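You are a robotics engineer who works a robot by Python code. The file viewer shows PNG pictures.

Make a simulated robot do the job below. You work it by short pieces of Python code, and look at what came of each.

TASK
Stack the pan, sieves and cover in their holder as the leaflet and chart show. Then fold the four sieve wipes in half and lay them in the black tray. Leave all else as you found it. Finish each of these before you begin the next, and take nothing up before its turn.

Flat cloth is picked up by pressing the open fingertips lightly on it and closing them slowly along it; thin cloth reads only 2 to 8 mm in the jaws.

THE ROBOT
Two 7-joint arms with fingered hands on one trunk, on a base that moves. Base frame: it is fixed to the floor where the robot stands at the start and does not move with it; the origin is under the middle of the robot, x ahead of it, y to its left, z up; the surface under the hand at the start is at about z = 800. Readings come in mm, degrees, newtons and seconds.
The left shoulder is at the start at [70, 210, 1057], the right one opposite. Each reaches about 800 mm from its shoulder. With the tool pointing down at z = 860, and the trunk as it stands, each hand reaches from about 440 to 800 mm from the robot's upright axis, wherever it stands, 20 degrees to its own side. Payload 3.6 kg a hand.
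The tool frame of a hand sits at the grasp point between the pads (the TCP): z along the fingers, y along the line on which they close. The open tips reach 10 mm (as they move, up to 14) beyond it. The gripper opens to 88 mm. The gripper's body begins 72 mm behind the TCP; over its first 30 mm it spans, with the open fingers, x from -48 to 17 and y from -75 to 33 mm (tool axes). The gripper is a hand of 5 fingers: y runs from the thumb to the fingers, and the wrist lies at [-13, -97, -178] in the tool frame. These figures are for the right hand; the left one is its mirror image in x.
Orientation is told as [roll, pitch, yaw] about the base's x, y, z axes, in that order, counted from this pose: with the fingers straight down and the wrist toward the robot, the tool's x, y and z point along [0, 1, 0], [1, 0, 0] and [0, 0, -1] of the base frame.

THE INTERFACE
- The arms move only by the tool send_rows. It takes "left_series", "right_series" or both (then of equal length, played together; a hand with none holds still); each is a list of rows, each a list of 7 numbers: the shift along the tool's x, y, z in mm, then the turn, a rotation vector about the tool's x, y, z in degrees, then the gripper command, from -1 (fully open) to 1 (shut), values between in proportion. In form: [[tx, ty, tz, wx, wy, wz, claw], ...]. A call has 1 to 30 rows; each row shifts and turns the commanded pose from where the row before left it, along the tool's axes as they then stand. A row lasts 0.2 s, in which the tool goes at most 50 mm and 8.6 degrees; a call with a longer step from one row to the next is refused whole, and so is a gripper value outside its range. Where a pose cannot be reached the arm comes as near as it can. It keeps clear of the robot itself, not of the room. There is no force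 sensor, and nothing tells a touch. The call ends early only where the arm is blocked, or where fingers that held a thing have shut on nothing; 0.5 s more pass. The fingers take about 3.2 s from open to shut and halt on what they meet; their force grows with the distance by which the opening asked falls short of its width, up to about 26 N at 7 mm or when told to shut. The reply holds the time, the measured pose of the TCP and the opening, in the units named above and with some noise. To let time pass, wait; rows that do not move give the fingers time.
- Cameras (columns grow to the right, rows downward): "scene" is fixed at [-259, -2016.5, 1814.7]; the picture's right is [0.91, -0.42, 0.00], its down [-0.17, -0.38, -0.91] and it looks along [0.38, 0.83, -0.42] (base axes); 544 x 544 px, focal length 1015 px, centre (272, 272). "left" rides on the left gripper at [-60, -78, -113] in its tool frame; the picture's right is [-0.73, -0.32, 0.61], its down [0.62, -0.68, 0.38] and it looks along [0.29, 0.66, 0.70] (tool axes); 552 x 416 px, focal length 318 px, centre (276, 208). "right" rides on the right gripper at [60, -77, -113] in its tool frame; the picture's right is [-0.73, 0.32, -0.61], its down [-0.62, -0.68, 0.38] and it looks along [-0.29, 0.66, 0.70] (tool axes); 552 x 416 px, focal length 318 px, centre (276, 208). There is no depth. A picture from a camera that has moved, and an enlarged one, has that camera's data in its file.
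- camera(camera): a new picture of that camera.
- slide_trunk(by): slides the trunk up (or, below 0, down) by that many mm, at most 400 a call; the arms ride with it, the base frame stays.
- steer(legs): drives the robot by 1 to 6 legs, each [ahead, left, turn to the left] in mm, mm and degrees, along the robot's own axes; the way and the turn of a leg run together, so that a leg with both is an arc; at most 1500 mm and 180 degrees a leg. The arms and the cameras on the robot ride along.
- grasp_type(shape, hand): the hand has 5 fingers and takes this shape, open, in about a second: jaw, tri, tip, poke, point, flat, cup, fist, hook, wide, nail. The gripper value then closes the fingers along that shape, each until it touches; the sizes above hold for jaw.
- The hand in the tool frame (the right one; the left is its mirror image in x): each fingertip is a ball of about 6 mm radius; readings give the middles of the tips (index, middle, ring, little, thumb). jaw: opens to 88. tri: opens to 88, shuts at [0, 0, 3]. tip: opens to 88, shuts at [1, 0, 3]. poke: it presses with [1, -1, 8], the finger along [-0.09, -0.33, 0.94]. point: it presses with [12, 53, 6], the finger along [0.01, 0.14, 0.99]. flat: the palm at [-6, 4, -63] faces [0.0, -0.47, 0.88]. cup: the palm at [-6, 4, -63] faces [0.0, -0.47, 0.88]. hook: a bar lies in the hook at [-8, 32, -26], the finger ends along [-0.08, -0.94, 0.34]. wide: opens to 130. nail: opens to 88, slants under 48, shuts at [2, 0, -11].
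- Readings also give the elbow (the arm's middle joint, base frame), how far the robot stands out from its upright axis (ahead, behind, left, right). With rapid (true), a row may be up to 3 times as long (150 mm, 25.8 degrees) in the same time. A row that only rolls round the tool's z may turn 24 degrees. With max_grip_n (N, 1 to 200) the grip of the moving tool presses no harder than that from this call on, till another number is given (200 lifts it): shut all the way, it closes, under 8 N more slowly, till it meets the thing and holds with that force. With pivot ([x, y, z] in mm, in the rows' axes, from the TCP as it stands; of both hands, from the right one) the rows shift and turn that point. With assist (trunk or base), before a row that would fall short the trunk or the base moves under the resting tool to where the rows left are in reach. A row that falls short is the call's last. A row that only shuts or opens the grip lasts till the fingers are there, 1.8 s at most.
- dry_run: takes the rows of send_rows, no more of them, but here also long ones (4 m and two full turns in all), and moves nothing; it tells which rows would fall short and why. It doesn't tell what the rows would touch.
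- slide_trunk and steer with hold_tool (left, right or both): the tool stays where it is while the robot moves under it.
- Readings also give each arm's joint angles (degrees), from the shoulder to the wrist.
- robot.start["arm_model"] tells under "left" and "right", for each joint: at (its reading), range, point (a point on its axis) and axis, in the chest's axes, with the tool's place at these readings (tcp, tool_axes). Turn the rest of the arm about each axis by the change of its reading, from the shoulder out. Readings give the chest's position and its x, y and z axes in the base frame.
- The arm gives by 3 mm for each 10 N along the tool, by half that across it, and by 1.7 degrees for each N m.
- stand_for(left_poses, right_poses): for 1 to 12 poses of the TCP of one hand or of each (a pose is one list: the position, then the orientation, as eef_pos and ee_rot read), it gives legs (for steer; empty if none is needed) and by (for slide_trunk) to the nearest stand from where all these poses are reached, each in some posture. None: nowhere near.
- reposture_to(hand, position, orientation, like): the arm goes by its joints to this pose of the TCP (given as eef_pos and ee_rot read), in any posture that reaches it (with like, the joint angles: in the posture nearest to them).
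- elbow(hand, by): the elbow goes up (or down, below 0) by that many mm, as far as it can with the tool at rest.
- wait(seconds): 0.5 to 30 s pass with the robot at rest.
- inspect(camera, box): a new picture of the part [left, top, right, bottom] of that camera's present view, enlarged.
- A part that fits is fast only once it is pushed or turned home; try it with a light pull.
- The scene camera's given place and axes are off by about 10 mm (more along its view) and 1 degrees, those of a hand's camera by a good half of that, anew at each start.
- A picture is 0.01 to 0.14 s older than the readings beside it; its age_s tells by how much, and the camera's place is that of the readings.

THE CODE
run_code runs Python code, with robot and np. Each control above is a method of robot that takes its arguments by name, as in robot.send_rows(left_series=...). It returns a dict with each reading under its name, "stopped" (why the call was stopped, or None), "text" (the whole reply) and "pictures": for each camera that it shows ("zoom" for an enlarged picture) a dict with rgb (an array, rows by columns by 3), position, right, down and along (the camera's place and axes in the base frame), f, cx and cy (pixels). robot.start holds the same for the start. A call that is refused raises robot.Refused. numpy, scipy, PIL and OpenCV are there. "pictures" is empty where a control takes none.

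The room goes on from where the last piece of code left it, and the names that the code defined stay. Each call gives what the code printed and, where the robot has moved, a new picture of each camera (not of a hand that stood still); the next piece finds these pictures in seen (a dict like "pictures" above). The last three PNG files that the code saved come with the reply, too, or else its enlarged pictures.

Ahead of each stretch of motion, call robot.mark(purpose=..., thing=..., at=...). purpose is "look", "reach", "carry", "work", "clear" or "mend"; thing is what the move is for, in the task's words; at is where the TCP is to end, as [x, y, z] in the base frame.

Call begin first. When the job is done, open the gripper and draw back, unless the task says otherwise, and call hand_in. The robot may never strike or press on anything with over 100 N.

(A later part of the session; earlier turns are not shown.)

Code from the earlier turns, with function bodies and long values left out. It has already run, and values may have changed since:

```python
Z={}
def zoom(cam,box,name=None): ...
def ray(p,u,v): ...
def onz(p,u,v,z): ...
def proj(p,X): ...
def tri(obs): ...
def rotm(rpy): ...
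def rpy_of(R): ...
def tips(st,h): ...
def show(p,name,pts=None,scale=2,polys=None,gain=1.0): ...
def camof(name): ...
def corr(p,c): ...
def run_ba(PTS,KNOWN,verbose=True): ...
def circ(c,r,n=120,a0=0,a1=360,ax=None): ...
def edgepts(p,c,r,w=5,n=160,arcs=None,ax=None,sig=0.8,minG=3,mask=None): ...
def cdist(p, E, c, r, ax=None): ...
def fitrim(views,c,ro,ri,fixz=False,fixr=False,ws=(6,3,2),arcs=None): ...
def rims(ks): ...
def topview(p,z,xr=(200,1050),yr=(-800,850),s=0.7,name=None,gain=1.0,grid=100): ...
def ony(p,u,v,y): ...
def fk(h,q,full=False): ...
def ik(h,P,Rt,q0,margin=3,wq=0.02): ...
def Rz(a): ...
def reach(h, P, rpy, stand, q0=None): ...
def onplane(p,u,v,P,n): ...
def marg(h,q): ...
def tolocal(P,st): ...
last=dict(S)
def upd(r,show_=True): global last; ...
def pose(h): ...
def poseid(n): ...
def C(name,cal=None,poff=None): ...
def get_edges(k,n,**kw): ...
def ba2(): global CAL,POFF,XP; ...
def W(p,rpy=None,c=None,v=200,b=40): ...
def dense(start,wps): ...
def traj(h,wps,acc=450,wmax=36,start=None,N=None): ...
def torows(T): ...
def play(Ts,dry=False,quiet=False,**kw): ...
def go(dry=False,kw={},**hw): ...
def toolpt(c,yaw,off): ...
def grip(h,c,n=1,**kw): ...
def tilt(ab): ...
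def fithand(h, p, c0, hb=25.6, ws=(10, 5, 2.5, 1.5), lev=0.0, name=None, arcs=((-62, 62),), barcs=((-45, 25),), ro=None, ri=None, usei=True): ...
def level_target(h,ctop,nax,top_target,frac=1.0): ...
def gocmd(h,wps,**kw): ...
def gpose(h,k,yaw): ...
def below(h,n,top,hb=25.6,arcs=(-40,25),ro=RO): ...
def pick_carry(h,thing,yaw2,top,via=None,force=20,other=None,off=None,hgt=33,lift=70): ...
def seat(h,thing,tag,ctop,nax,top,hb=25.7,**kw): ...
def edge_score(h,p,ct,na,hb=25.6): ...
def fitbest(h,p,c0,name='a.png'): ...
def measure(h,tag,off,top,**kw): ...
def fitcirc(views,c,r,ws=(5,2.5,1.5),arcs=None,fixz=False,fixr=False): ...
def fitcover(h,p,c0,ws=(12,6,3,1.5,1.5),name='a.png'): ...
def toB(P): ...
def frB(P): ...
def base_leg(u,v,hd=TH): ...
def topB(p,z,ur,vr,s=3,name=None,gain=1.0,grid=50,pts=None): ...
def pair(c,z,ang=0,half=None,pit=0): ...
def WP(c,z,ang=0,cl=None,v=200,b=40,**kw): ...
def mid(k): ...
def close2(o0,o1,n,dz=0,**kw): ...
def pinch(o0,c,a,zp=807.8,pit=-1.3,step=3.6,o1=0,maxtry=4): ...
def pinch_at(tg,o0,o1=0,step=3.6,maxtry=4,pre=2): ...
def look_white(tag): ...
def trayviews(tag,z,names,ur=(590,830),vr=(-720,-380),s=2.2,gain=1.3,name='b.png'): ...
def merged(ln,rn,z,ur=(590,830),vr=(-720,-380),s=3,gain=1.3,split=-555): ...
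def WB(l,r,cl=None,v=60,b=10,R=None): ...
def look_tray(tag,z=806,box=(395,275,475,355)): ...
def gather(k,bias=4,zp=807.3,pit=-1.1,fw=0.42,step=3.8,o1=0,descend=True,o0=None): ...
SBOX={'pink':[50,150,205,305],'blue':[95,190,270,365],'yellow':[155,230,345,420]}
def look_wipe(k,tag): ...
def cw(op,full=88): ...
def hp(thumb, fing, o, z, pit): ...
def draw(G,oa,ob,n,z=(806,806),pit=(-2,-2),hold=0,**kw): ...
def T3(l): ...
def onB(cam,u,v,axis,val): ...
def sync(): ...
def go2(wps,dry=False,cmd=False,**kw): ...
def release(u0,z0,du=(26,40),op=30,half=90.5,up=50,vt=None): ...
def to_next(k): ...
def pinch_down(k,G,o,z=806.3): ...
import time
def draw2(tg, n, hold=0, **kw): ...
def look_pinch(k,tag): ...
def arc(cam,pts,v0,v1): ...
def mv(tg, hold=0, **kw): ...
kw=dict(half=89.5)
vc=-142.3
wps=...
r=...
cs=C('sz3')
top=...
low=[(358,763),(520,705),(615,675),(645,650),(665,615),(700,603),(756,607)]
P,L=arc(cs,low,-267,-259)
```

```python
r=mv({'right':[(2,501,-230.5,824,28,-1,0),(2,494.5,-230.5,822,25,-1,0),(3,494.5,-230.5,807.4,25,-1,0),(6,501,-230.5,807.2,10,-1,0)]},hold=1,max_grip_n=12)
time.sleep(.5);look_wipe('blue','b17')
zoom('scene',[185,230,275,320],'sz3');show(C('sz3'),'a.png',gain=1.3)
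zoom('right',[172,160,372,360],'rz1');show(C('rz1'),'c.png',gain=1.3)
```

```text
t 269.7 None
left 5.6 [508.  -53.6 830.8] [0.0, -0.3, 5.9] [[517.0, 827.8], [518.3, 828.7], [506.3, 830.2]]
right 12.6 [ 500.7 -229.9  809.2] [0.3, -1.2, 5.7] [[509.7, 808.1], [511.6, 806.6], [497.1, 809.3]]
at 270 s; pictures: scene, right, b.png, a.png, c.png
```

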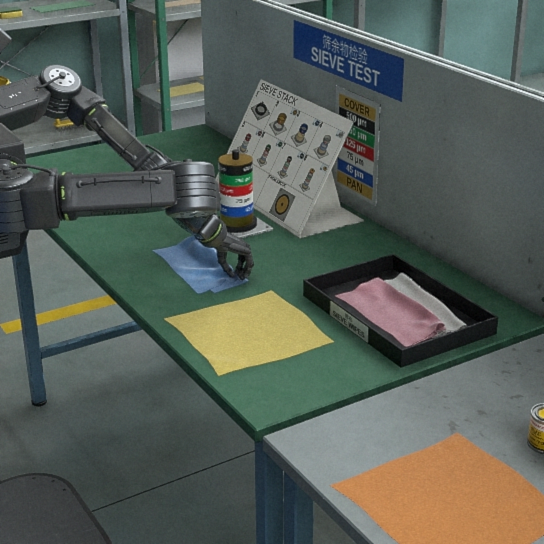

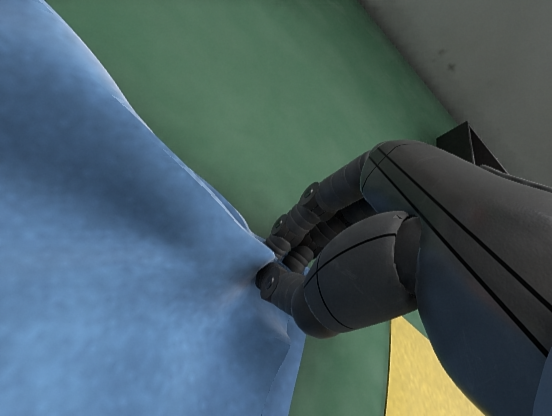

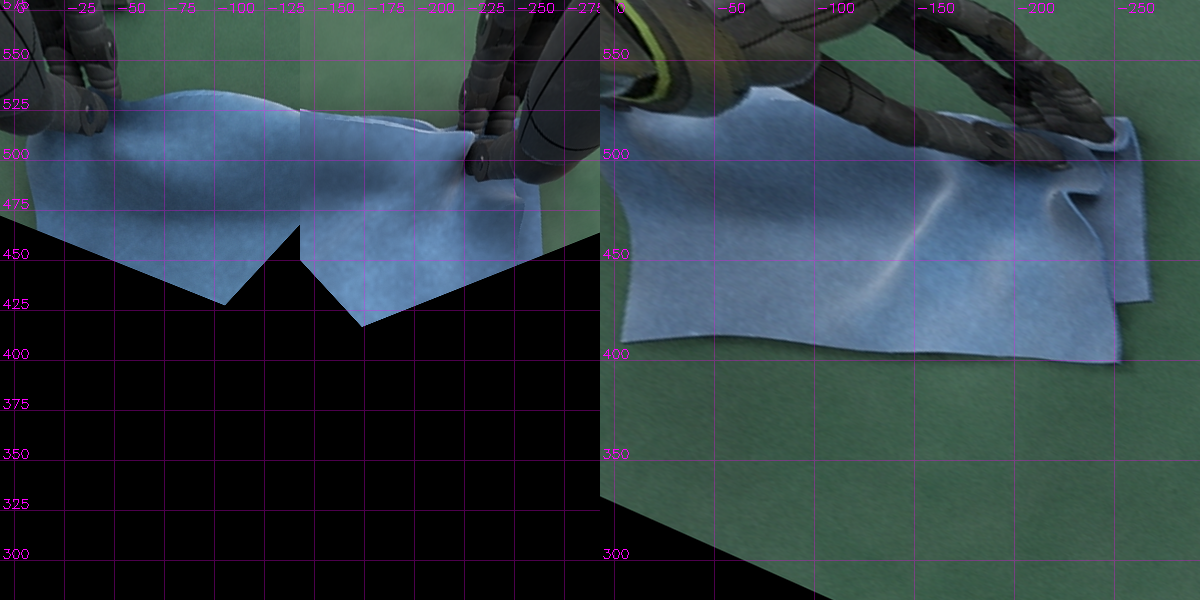

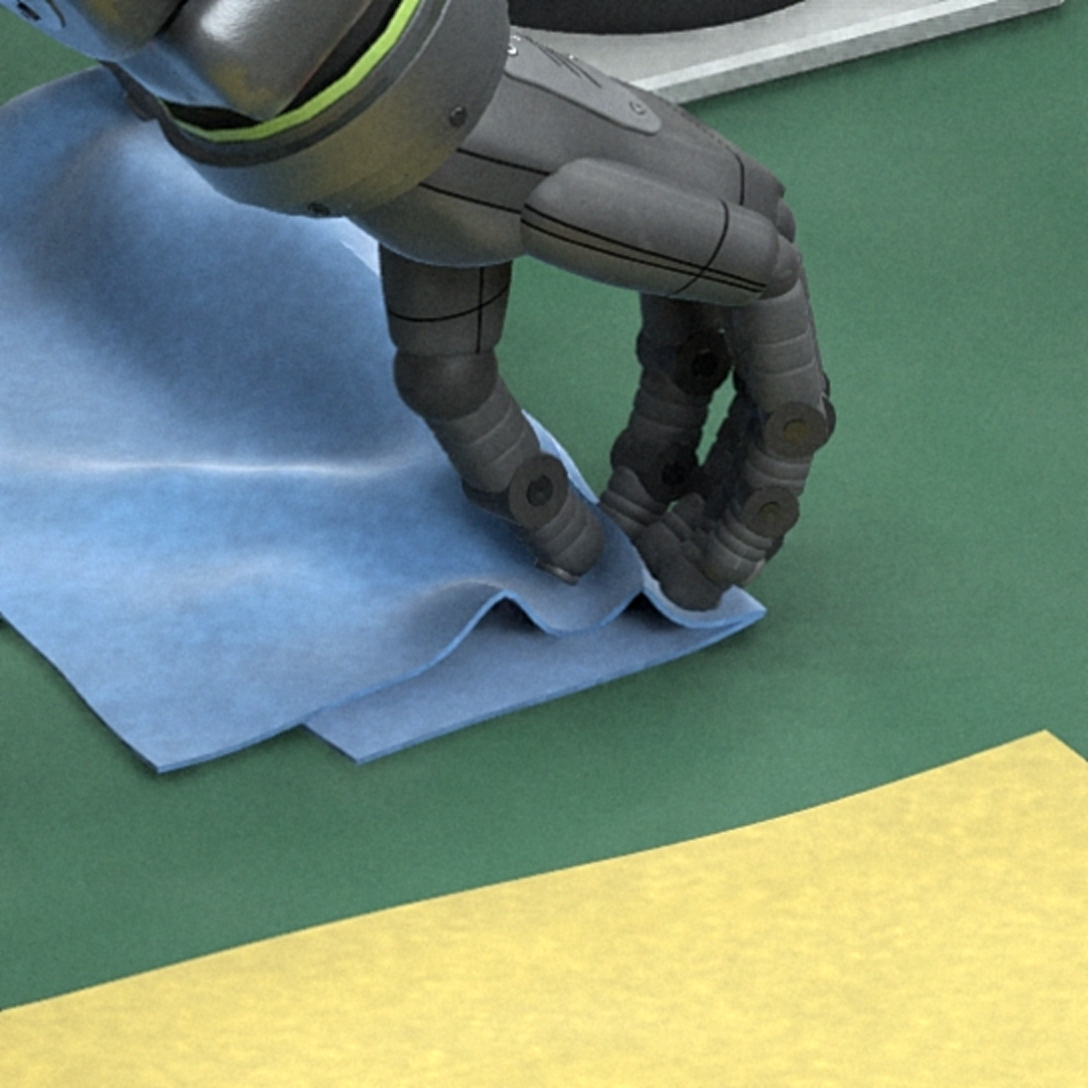

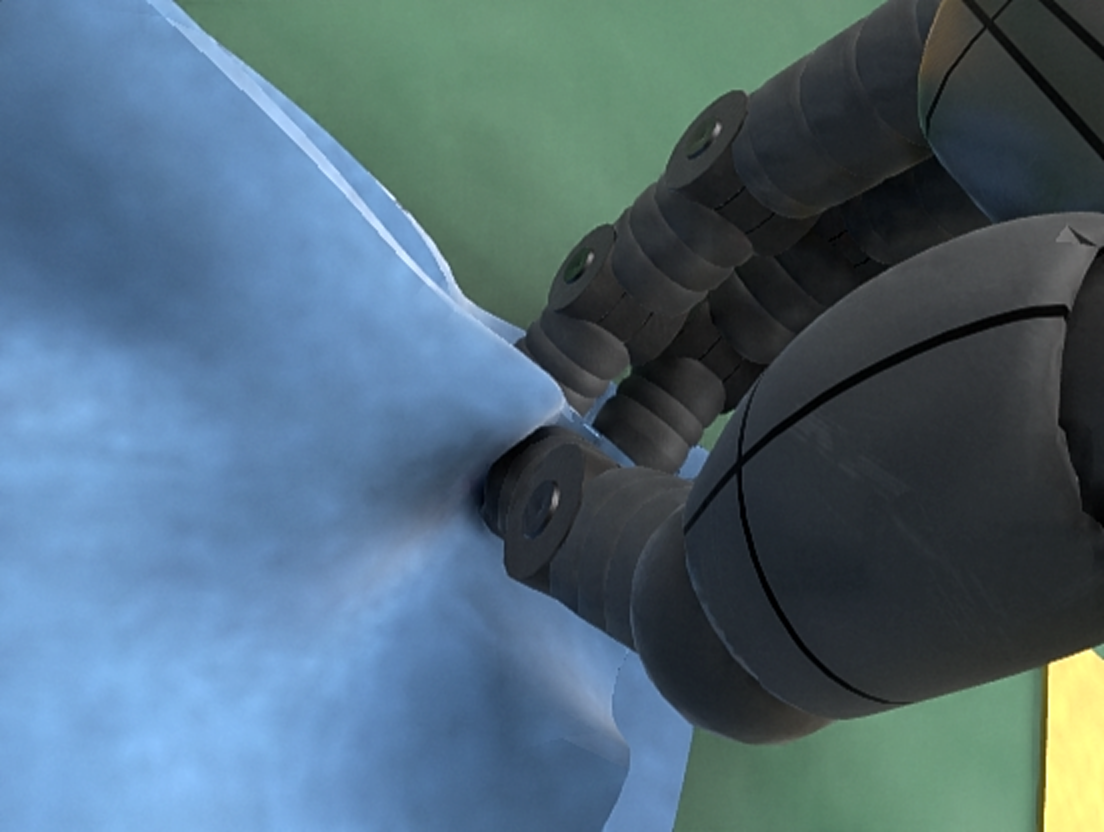

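```python
r=mv({'right':[(3,504,-230.5,807.6,0,-1,0)]},hold=3,max_grip_n=12)
zoom('right',[202,190,342,330],'rz1');show(C('rz1'),'c.png',gain=1.3)
robot.mark(purpose='work',thing='blue sieve wipe',at=frB([480,-142,980]).tolist())
kw=dict(half=88.7);vc=-142
r=go2([WB([506,-53.3,836],[503,-230.6,828],1,45,8),WP([490,vc],880,0,1,80,15,**kw),WP([478,vc],980,0,1,100,**kw)],cmd=True,acc=200)
time.sleep(.8)
for h in('left','right'): Z[h[0]+'b18']=robot.camera(camera=h)['pictures'][h]
zoom('scene',[130,150,290,310],'sb18');show(C('sb18'),'a.png',gain=1.3)
```

```text
t 271.2 None
left 5.6 [508.  -53.3 830.7] [0.0, -0.3, 5.9] [[517.0, 827.7], [518.3, 828.6], [506.3, 830.1]]
right 8.8 [ 504.1 -229.5  809.7] [0.3, -1.2, 5.7] [[511.5, 808.5], [513.4, 807.9], [499.5, 810.1]]
t 274.5 stopped None
  left [480.7, -3.9, 980.0] [0.0, -0.2, 6.0] w 5.6 q [114.5, 32.0, -117.1, 108.5, 66.5, -62.6, 85.1]
  right [499.1, -181.3, 979.4] [0.2, 0.1, 5.7] w 8.4 q [113.0, 32.8, -115.4, 108.5, 66.1, -63.7, 84.4]
  base [-58.6, -148.3, 6.0] chest [-55.8, -149.0, 1143.1]
at 276 s; pictures: scene, right, left, c.png, a.png
```

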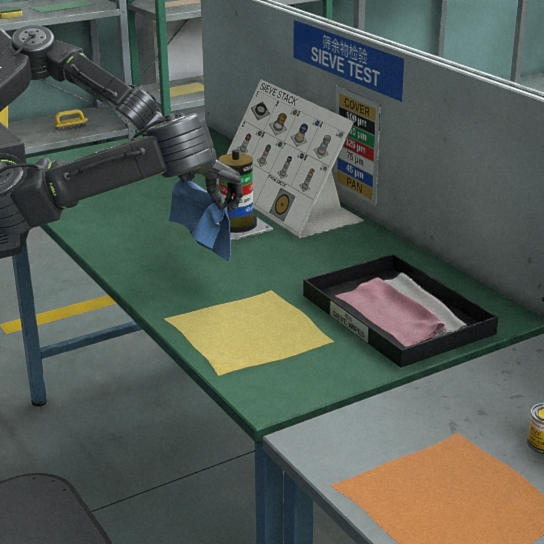

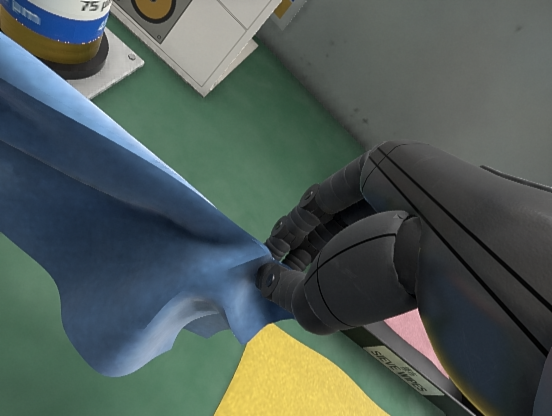

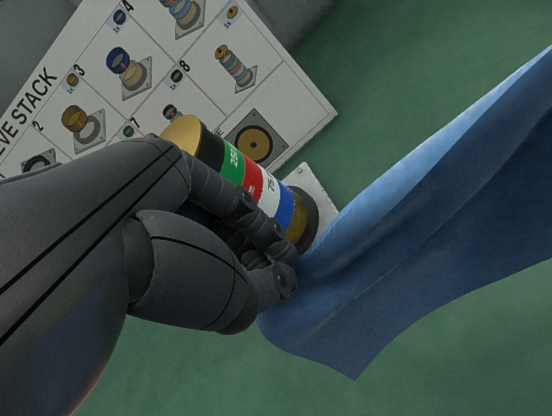

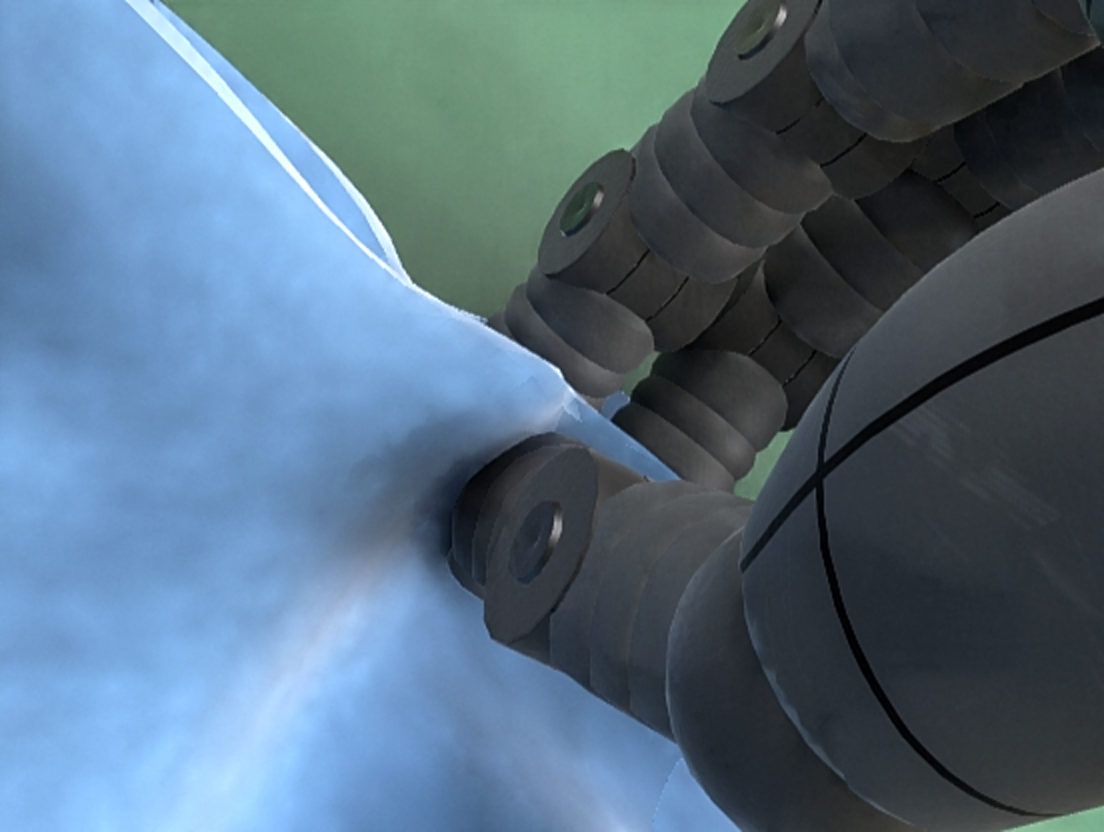

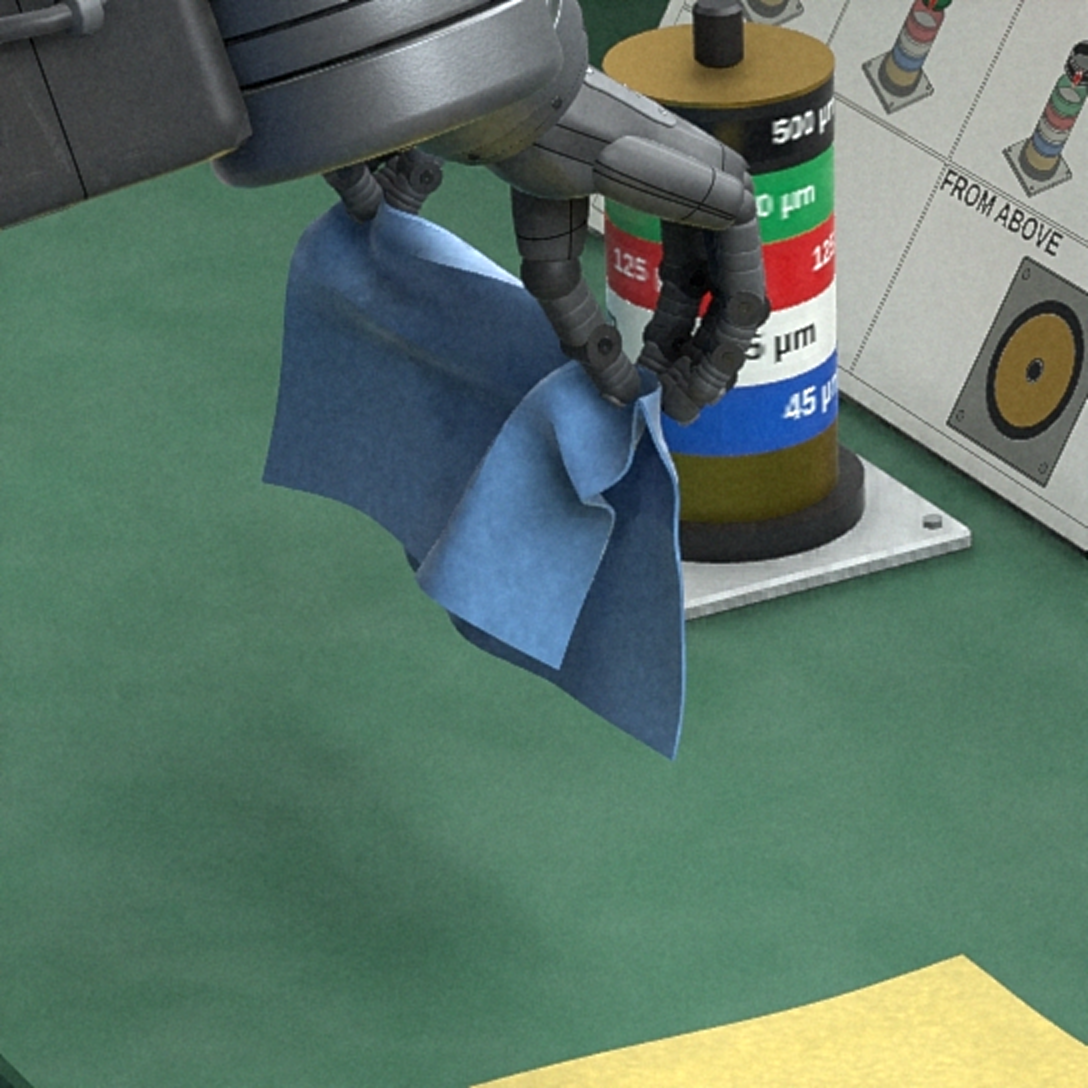

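```python
cs=C('sb18')
for nm,l in (('near R',[(cs,559/2,669/2),(C('rb18'),170,350)]),('far R',[(cs,675/2,759/2),(C('rb18'),208,338)]),('near L',[(cs,263/2,482/2),(C('lb18'),355,380)]),('flute',[(cs,418/2,580/2),(C('rb18'),105,376)])):
    x,e=tri(l);print(nm,toB(x).round(1),e)
zoom('right',[40,200,320,400],'rz1');show(C('rz1'),'a.png',gain=1.6)
zoom('scene',[185,190,245,250],'sz3');show(C('sz3'),'b.png',gain=1.4)
zoom('left',[230,150,552,400],'lz1');show(C('lz1'),'c.png',gain=1.9)
```

```text
near R [ 446.3 -232.4  888.7] [0.5 0.5]
far R [ 471.6 -261.1  862.4] [0.2 0.2]
near L [448.3 -19.1 873.1] [0.2 0.2]
flute [ 415.3 -202.4  916. ] [1.5 1.5]
at 276 s; pictures: a.png, b.png, c.png
```

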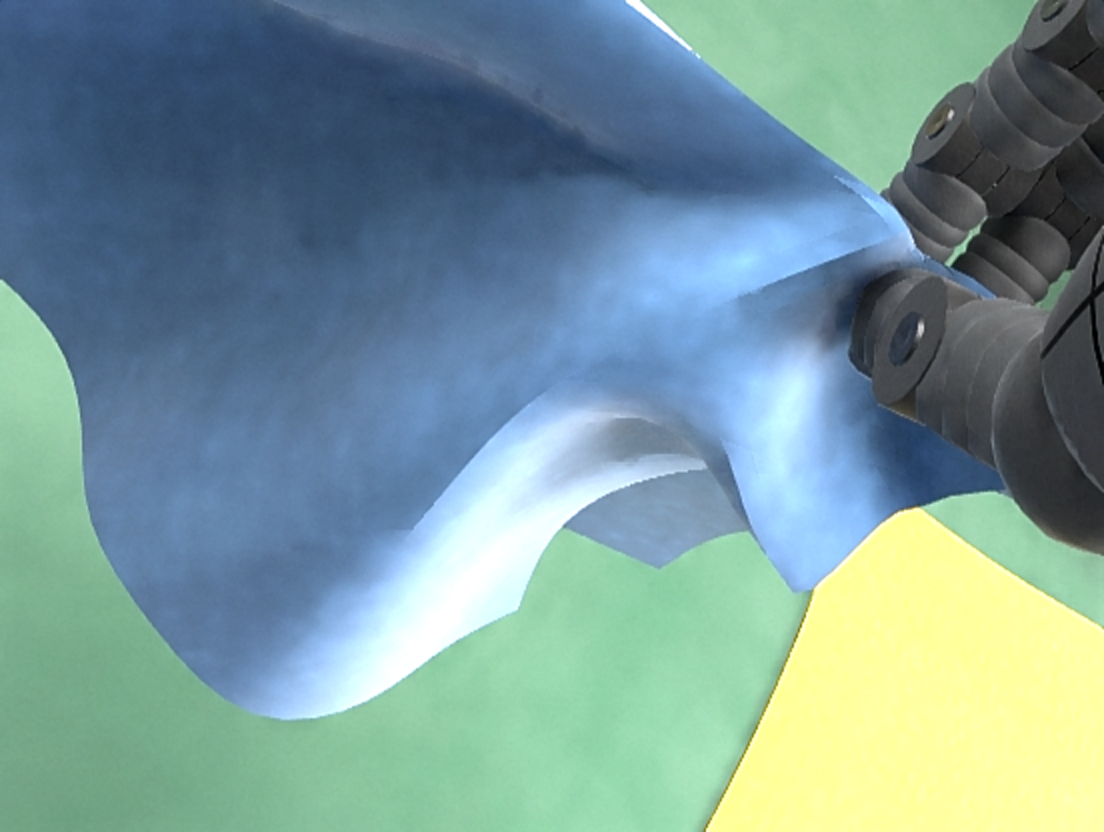

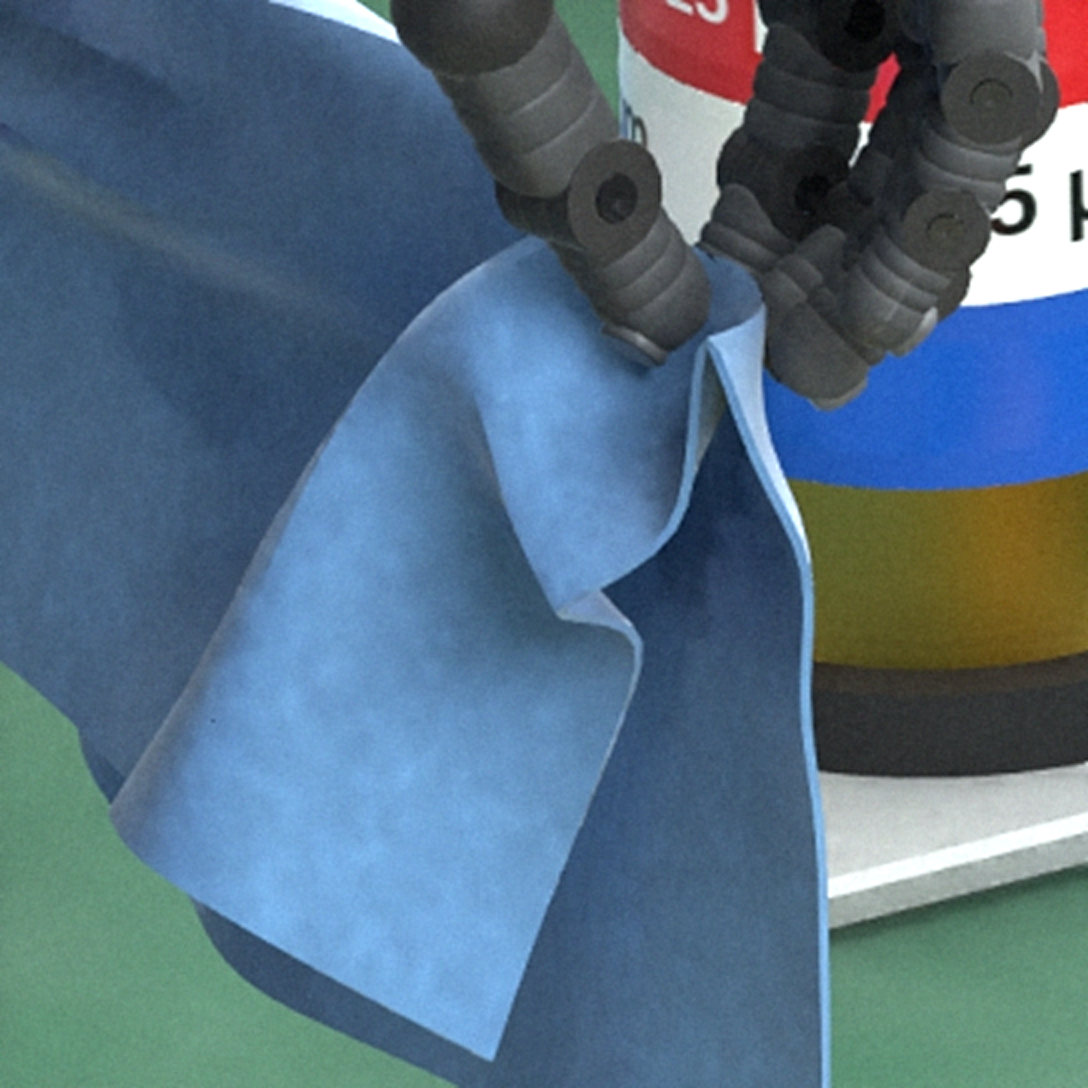

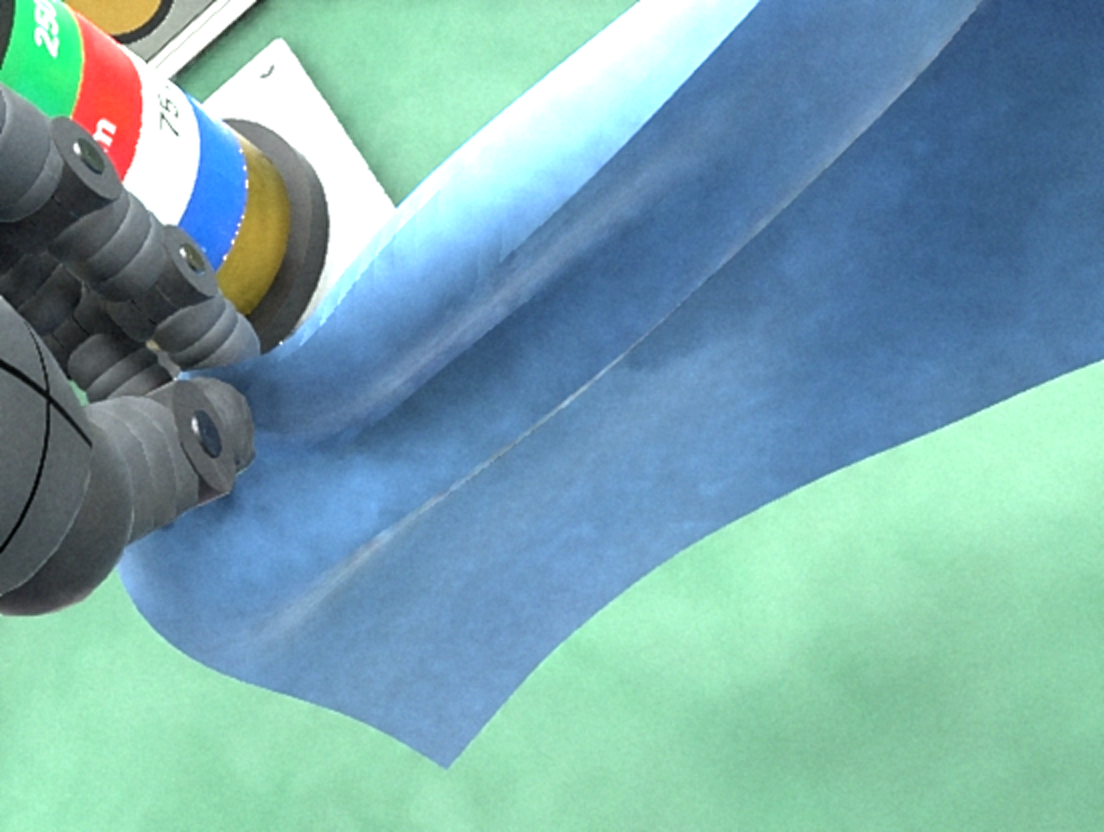

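```python
robot.mark(purpose='carry',thing='blue sieve wipe',at=frB([768,-553,830]).tolist())
lg=base_leg(35,-545);print(lg)
r=upd(robot.steer(legs=[lg]));sync()
for h in('left','right'): print(h,toB(r[h+'_eef_pos']),r[h+'_width'])
VT=-554;kw=dict(half=91.3)
wps=[WP([638,VT],975,0,1,90,**kw)]
r=go2(wps,dry=True,acc=200);assert 'every row is in reach' in r['text']
r=go2(wps,acc=200)
time.sleep(.8)
look_tray('b19',box=(340,230,450,340))
```

```text
[108.2, -403.6, 0]
t 279.0 stopped None
  left [630.7, -390.4, 980.5] [0.1, -0.2, 6.2] w 5.6 q [114.5, 32.0, -117.1, 108.5, 66.5, -62.6, 85.0]
  right [649.5, -567.8, 979.1] [0.3, 0.1, 5.9] w 8.4 q [113.0, 32.8, -115.4, 108.5, 66.1, -63.7, 84.5]
  base [88.4, -537.9, 6.3] chest [94.6, -537.7, 1143.0]
left [ 587.2 -453.2  980.5] 5.6
right [ 587.7 -631.6  979.1] 8.4
dry 6 every row is in reach
left fingertips at the last pose, as now bent (base frame): [[691.0, -398.0, 972.0], [691.0, -384.0, 973.0], [684.0, -370.0, 975.0], [685.0, -358.0, 985.0], [681.0, -394.0, 975.0]]
right fingertips at the last pose, as now bent (base frame): [[708.0, -570.0, 973.0], [710.0, -583.0, 973.0], [708.0, -598.0, 975.0], [710.0, -611.0, 985.0], [697.0, -575.0, 975.0]]
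t 281.2 stopped None
  left [682.2, -393.9, 975.3] [0.0, -0.1, 6.2] w 5.6 q [110.2, 26.8, -115.5, 94.7, 69.2, -59.5, 77.2]
  right [700.6, -575.9, 975.1] [-0.1, 0.0, 5.9] w 8.4 q [109.7, 31.1, -114.7, 96.6, 68.2, -59.8, 75.1]
  base [88.4, -537.9, 6.3] chest [94.8, -537.0, 1143.2]
at 282 s; pictures: scene, right, left, a.png, b.png, c.png
```

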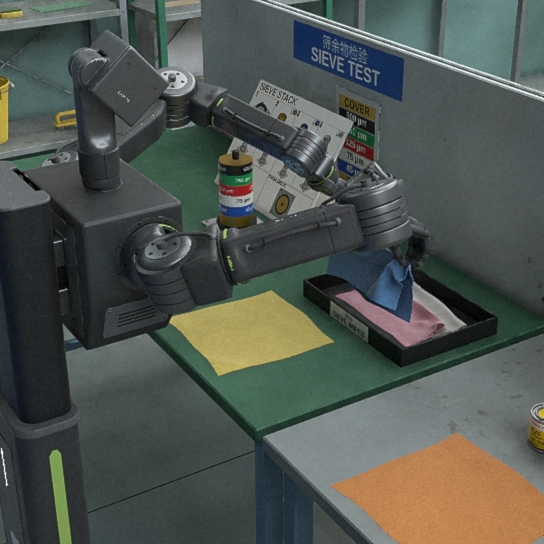

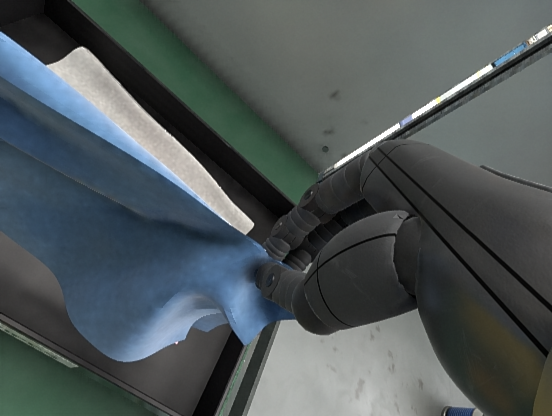

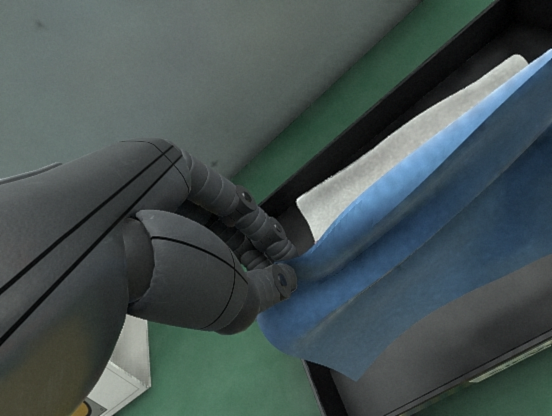

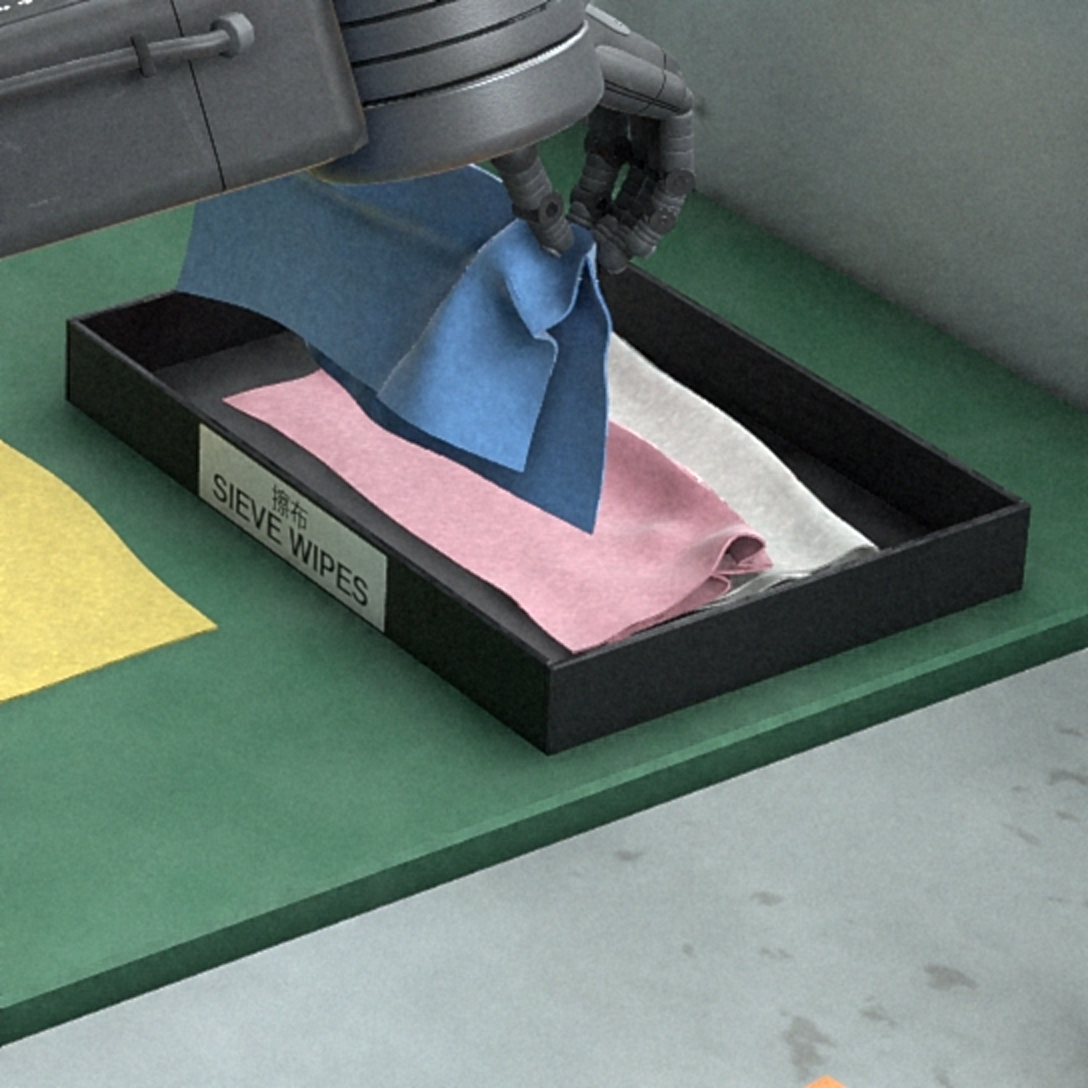

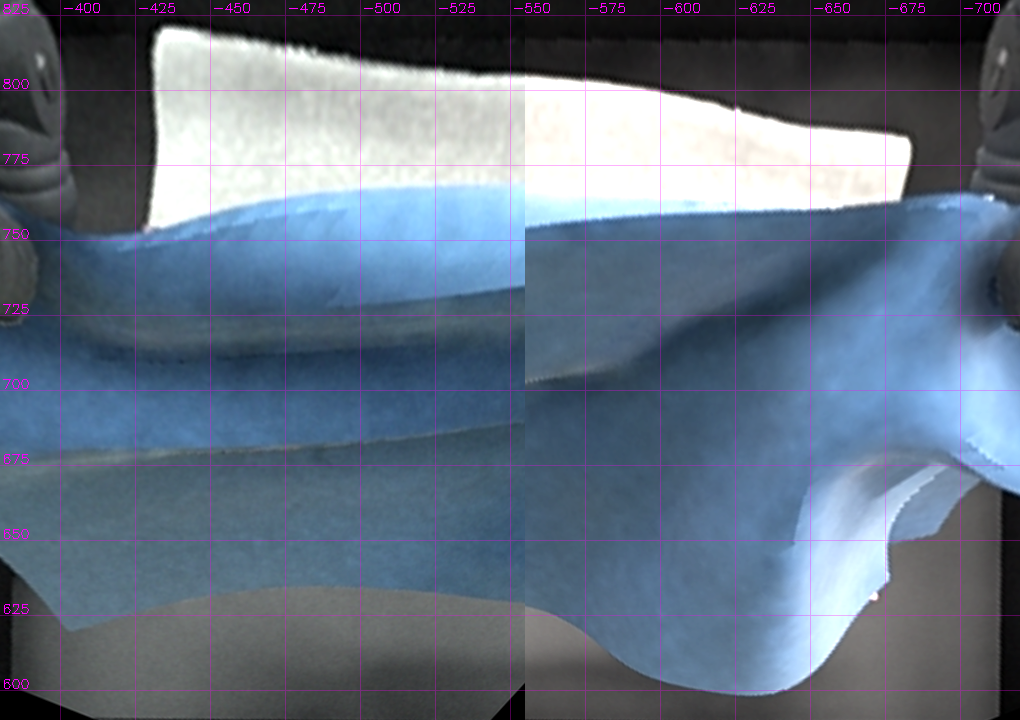

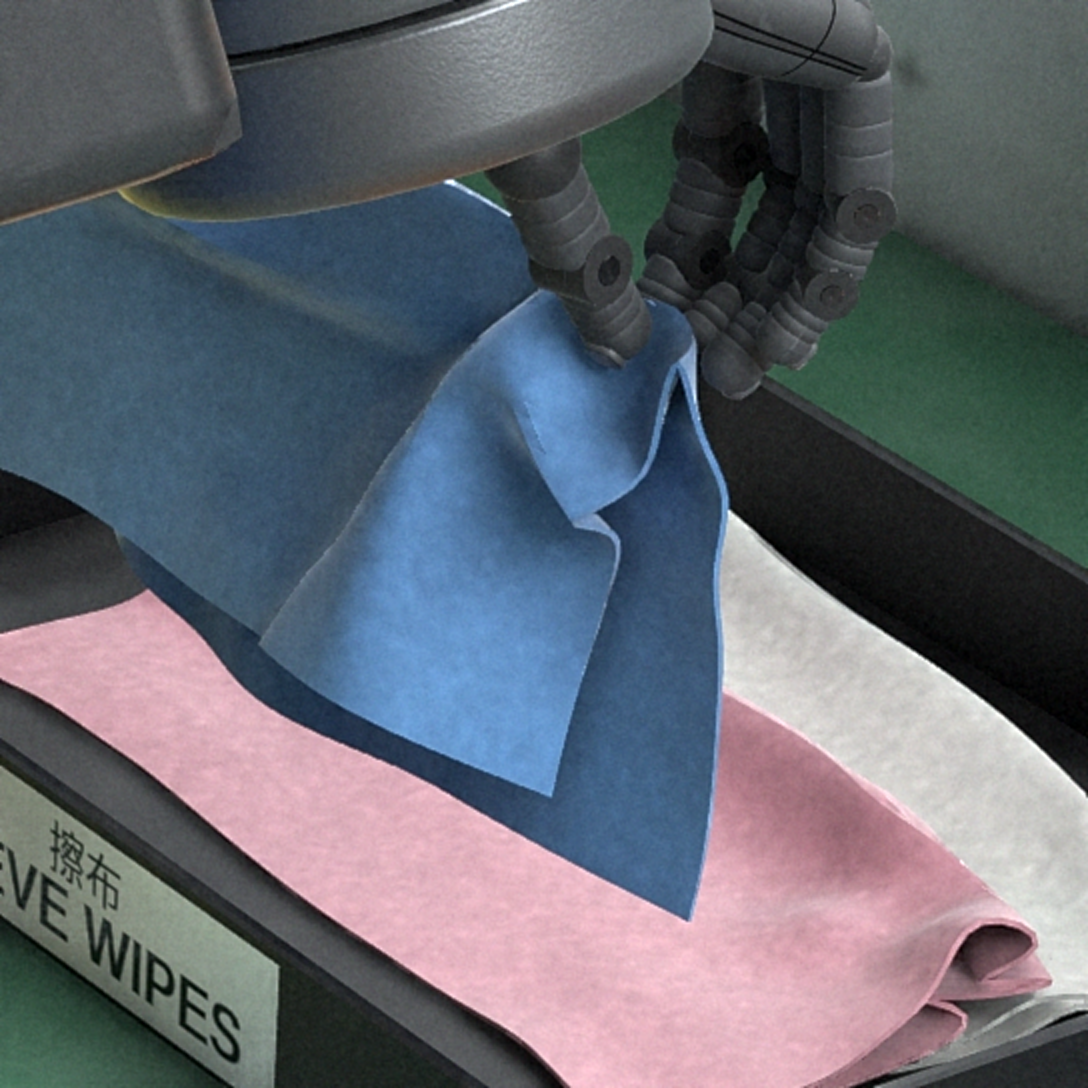

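```python
wps=[WP([654,VT],930,0,1,80,12,**kw),WP([672,VT],905,0,1,70,12,**kw),WP([710,VT],872,0,1,70,15,**kw),WP([745,VT],847,0,1,60,10,**kw),WP([773,VT],833,0,1,50,**kw)]
r=go2(wps,dry=True,cmd=True,acc=250);assert 'every row is in reach' in r['text']
r=go2(wps,cmd=True,acc=250)
time.sleep(.5);look_tray('b20',z=812,box=(385,265,485,365))
```

```text
dry 17 every row is in reach
left fingertips at the last pose, as now bent (base frame): [[826.0, -384.0, 830.0], [825.0, -370.0, 831.0], [819.0, -357.0, 833.0], [819.0, -344.0, 843.0], [815.0, -380.0, 833.0]]
right fingertips at the last pose, as now bent (base frame): [[842.0, -556.0, 831.0], [845.0, -570.0, 831.0], [842.0, -584.0, 833.0], [844.0, -597.0, 843.0], [832.0, -561.0, 833.0]]
t 286.6 stopped None
  left [818.9, -380.7, 832.4] [-0.1, -0.1, 6.1] w 5.6 q [81.4, -0.1, -110.2, 25.1, 82.4, -41.1, 37.3]
  right [835.1, -561.7, 833.1] [-0.1, -0.1, 5.9] w 8.4 q [83.2, 6.5, -111.3, 34.6, 79.3, -40.8, 42.0]
  base [88.4, -537.9, 6.3] chest [95.5, -537.0, 1143.3]
at 287 s; pictures: scene, right, left, a.png, b.png, c.png
```

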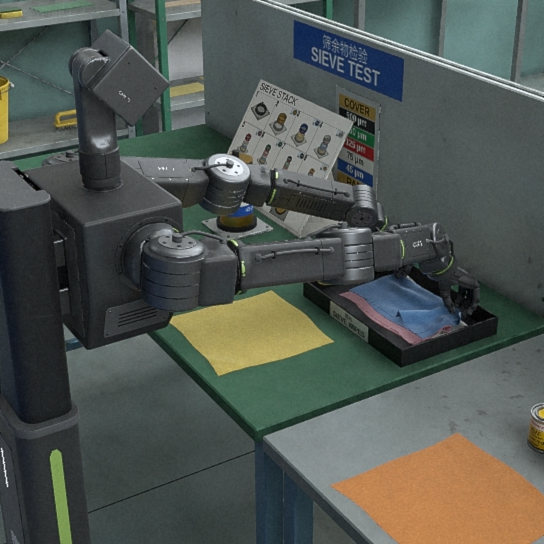

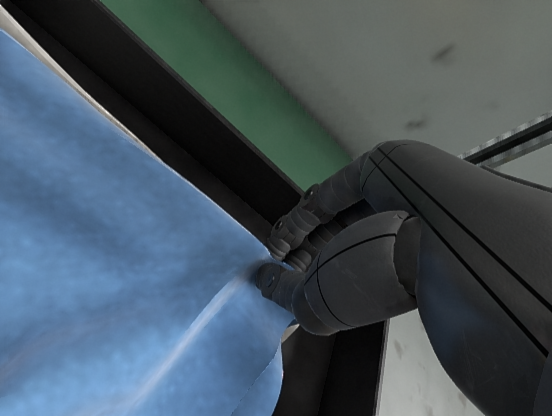

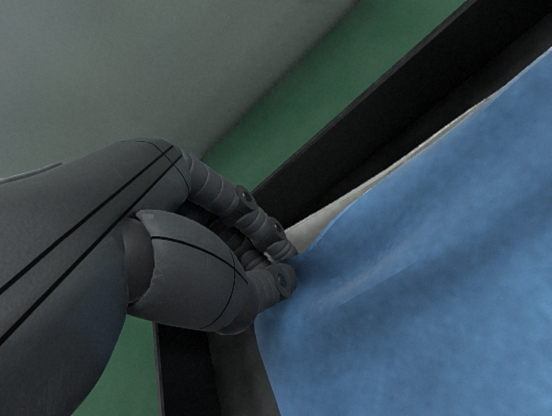

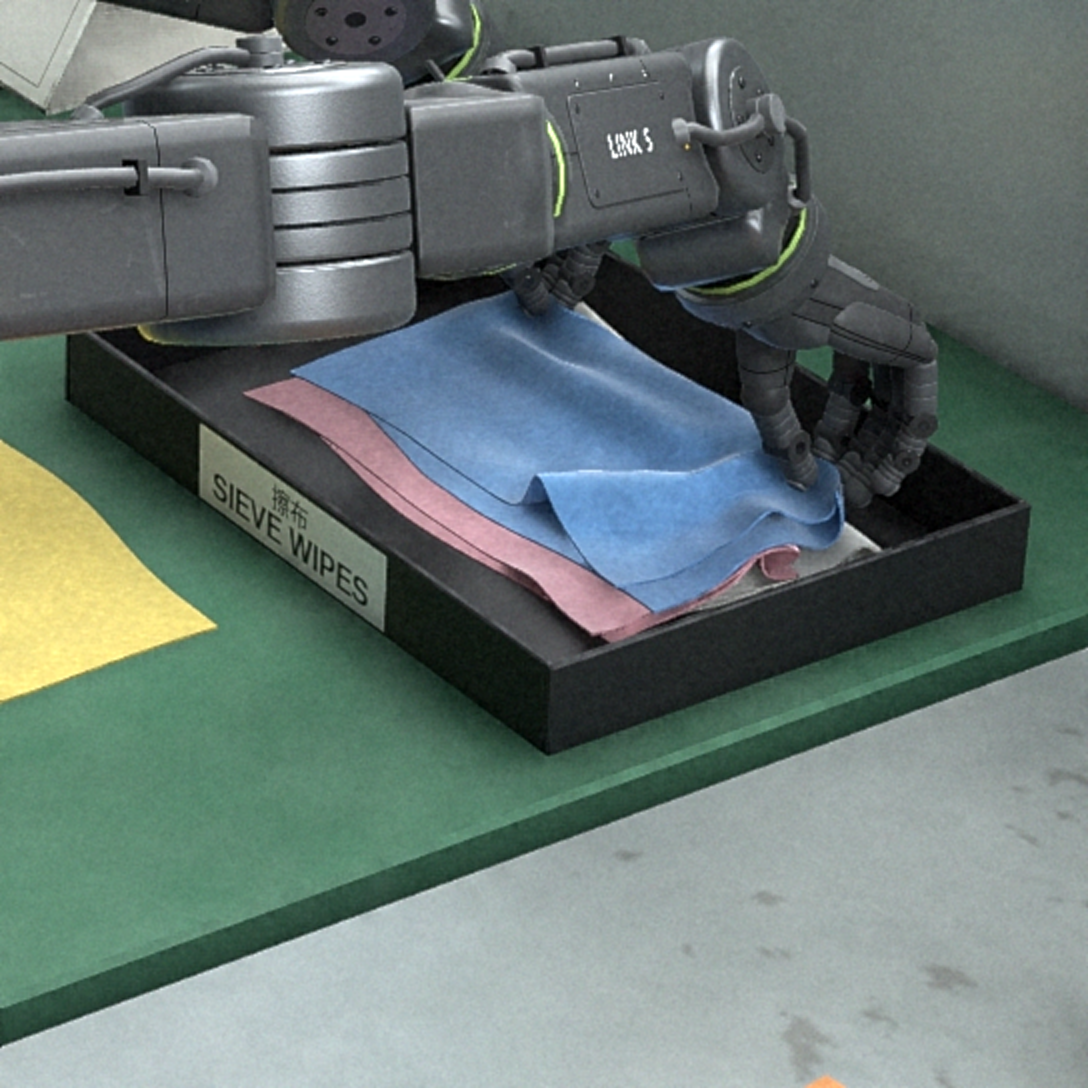

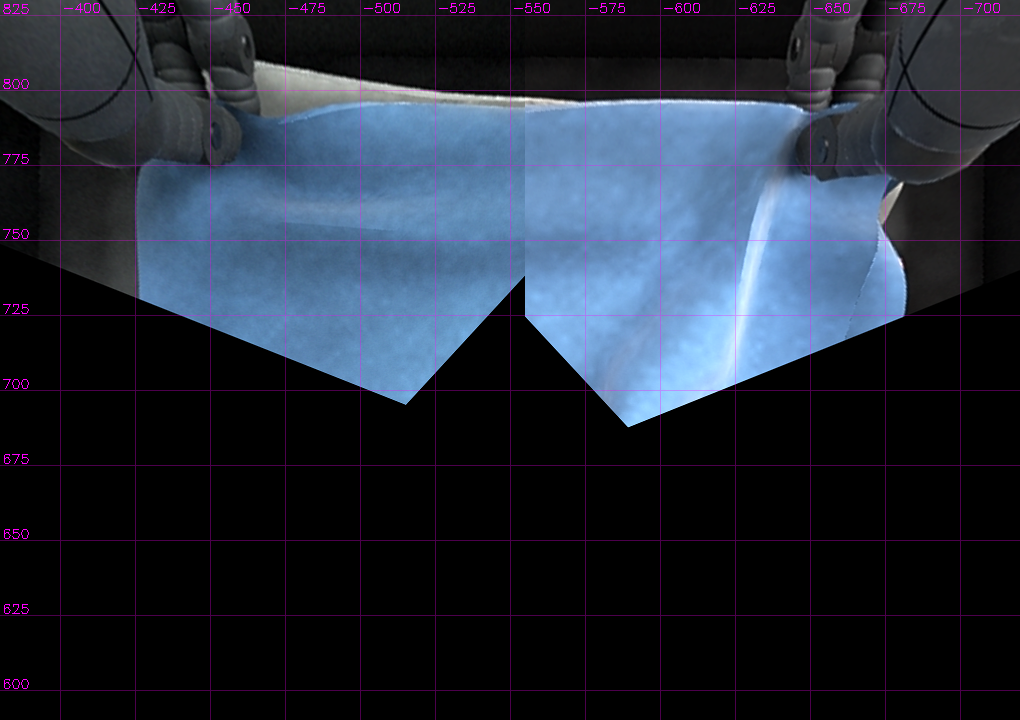

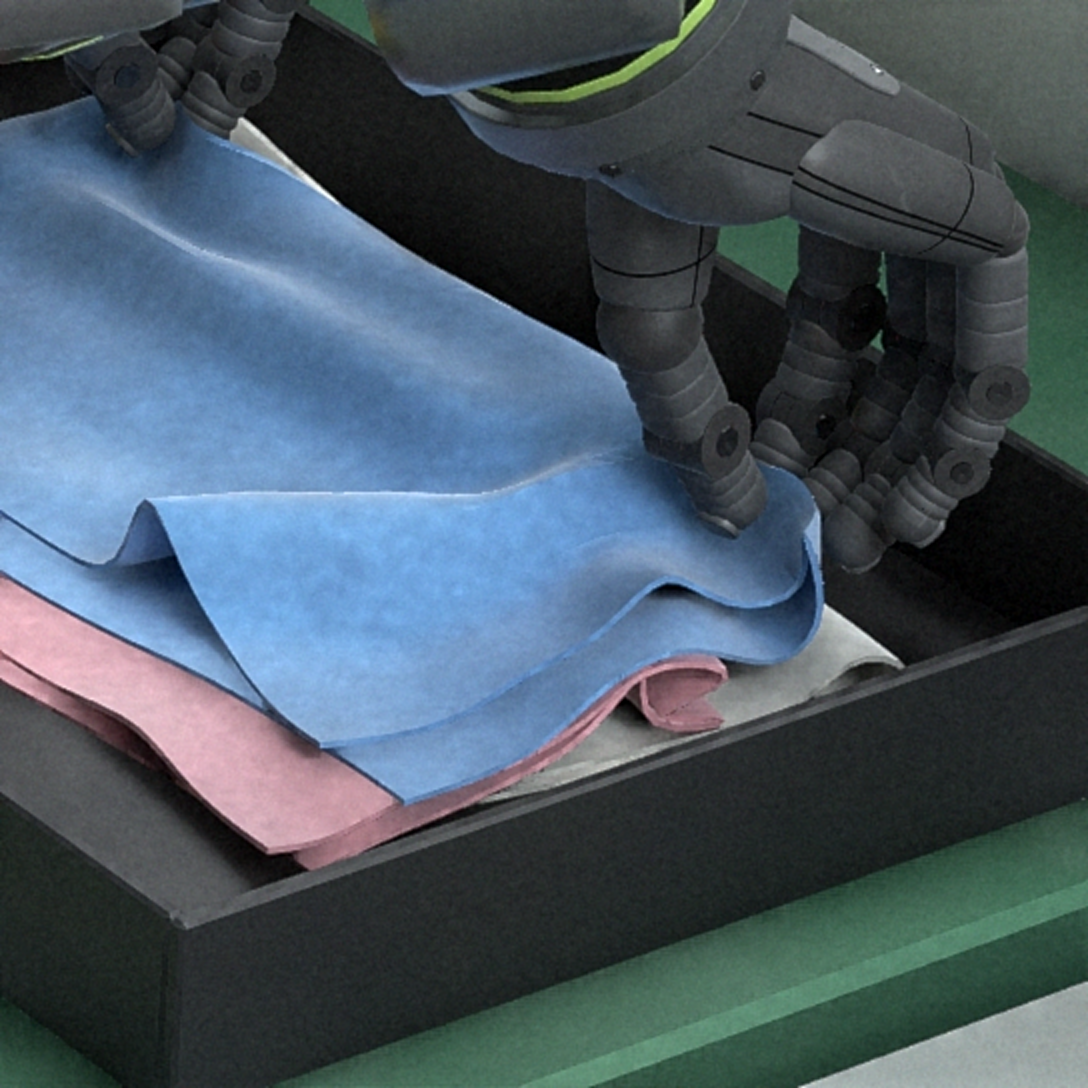

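```python
robot.mark(purpose='clear',thing='blue sieve wipe',at=frB([765,VT,872]).tolist())
L=lambda v:[(4,777,v,831,18,0,0),(2,776,v,848,22,0,0),(2,765,v,872,26,0,0)]
r=mv({'left':L(VT+91.3),'right':L(VT-91.3)})
time.sleep(.8);look_tray('b21',z=814,box=(385,265,485,365))
```

```text
t 289.6 None
left 25.4 [ 764.4 -461.8  871.9] [0.0, -0.2, 6.1] [[783.4, 868.2], [783.1, 869.7], [744.7, 869.7]]
right 24.2 [ 764.4 -644.3  872.6] [-0.1, 0.0, 5.9] [[783.0, 869.7], [783.6, 870.3], [745.6, 869.8]]
at 290 s; pictures: scene, right, left, a.png, b.png, c.png
```

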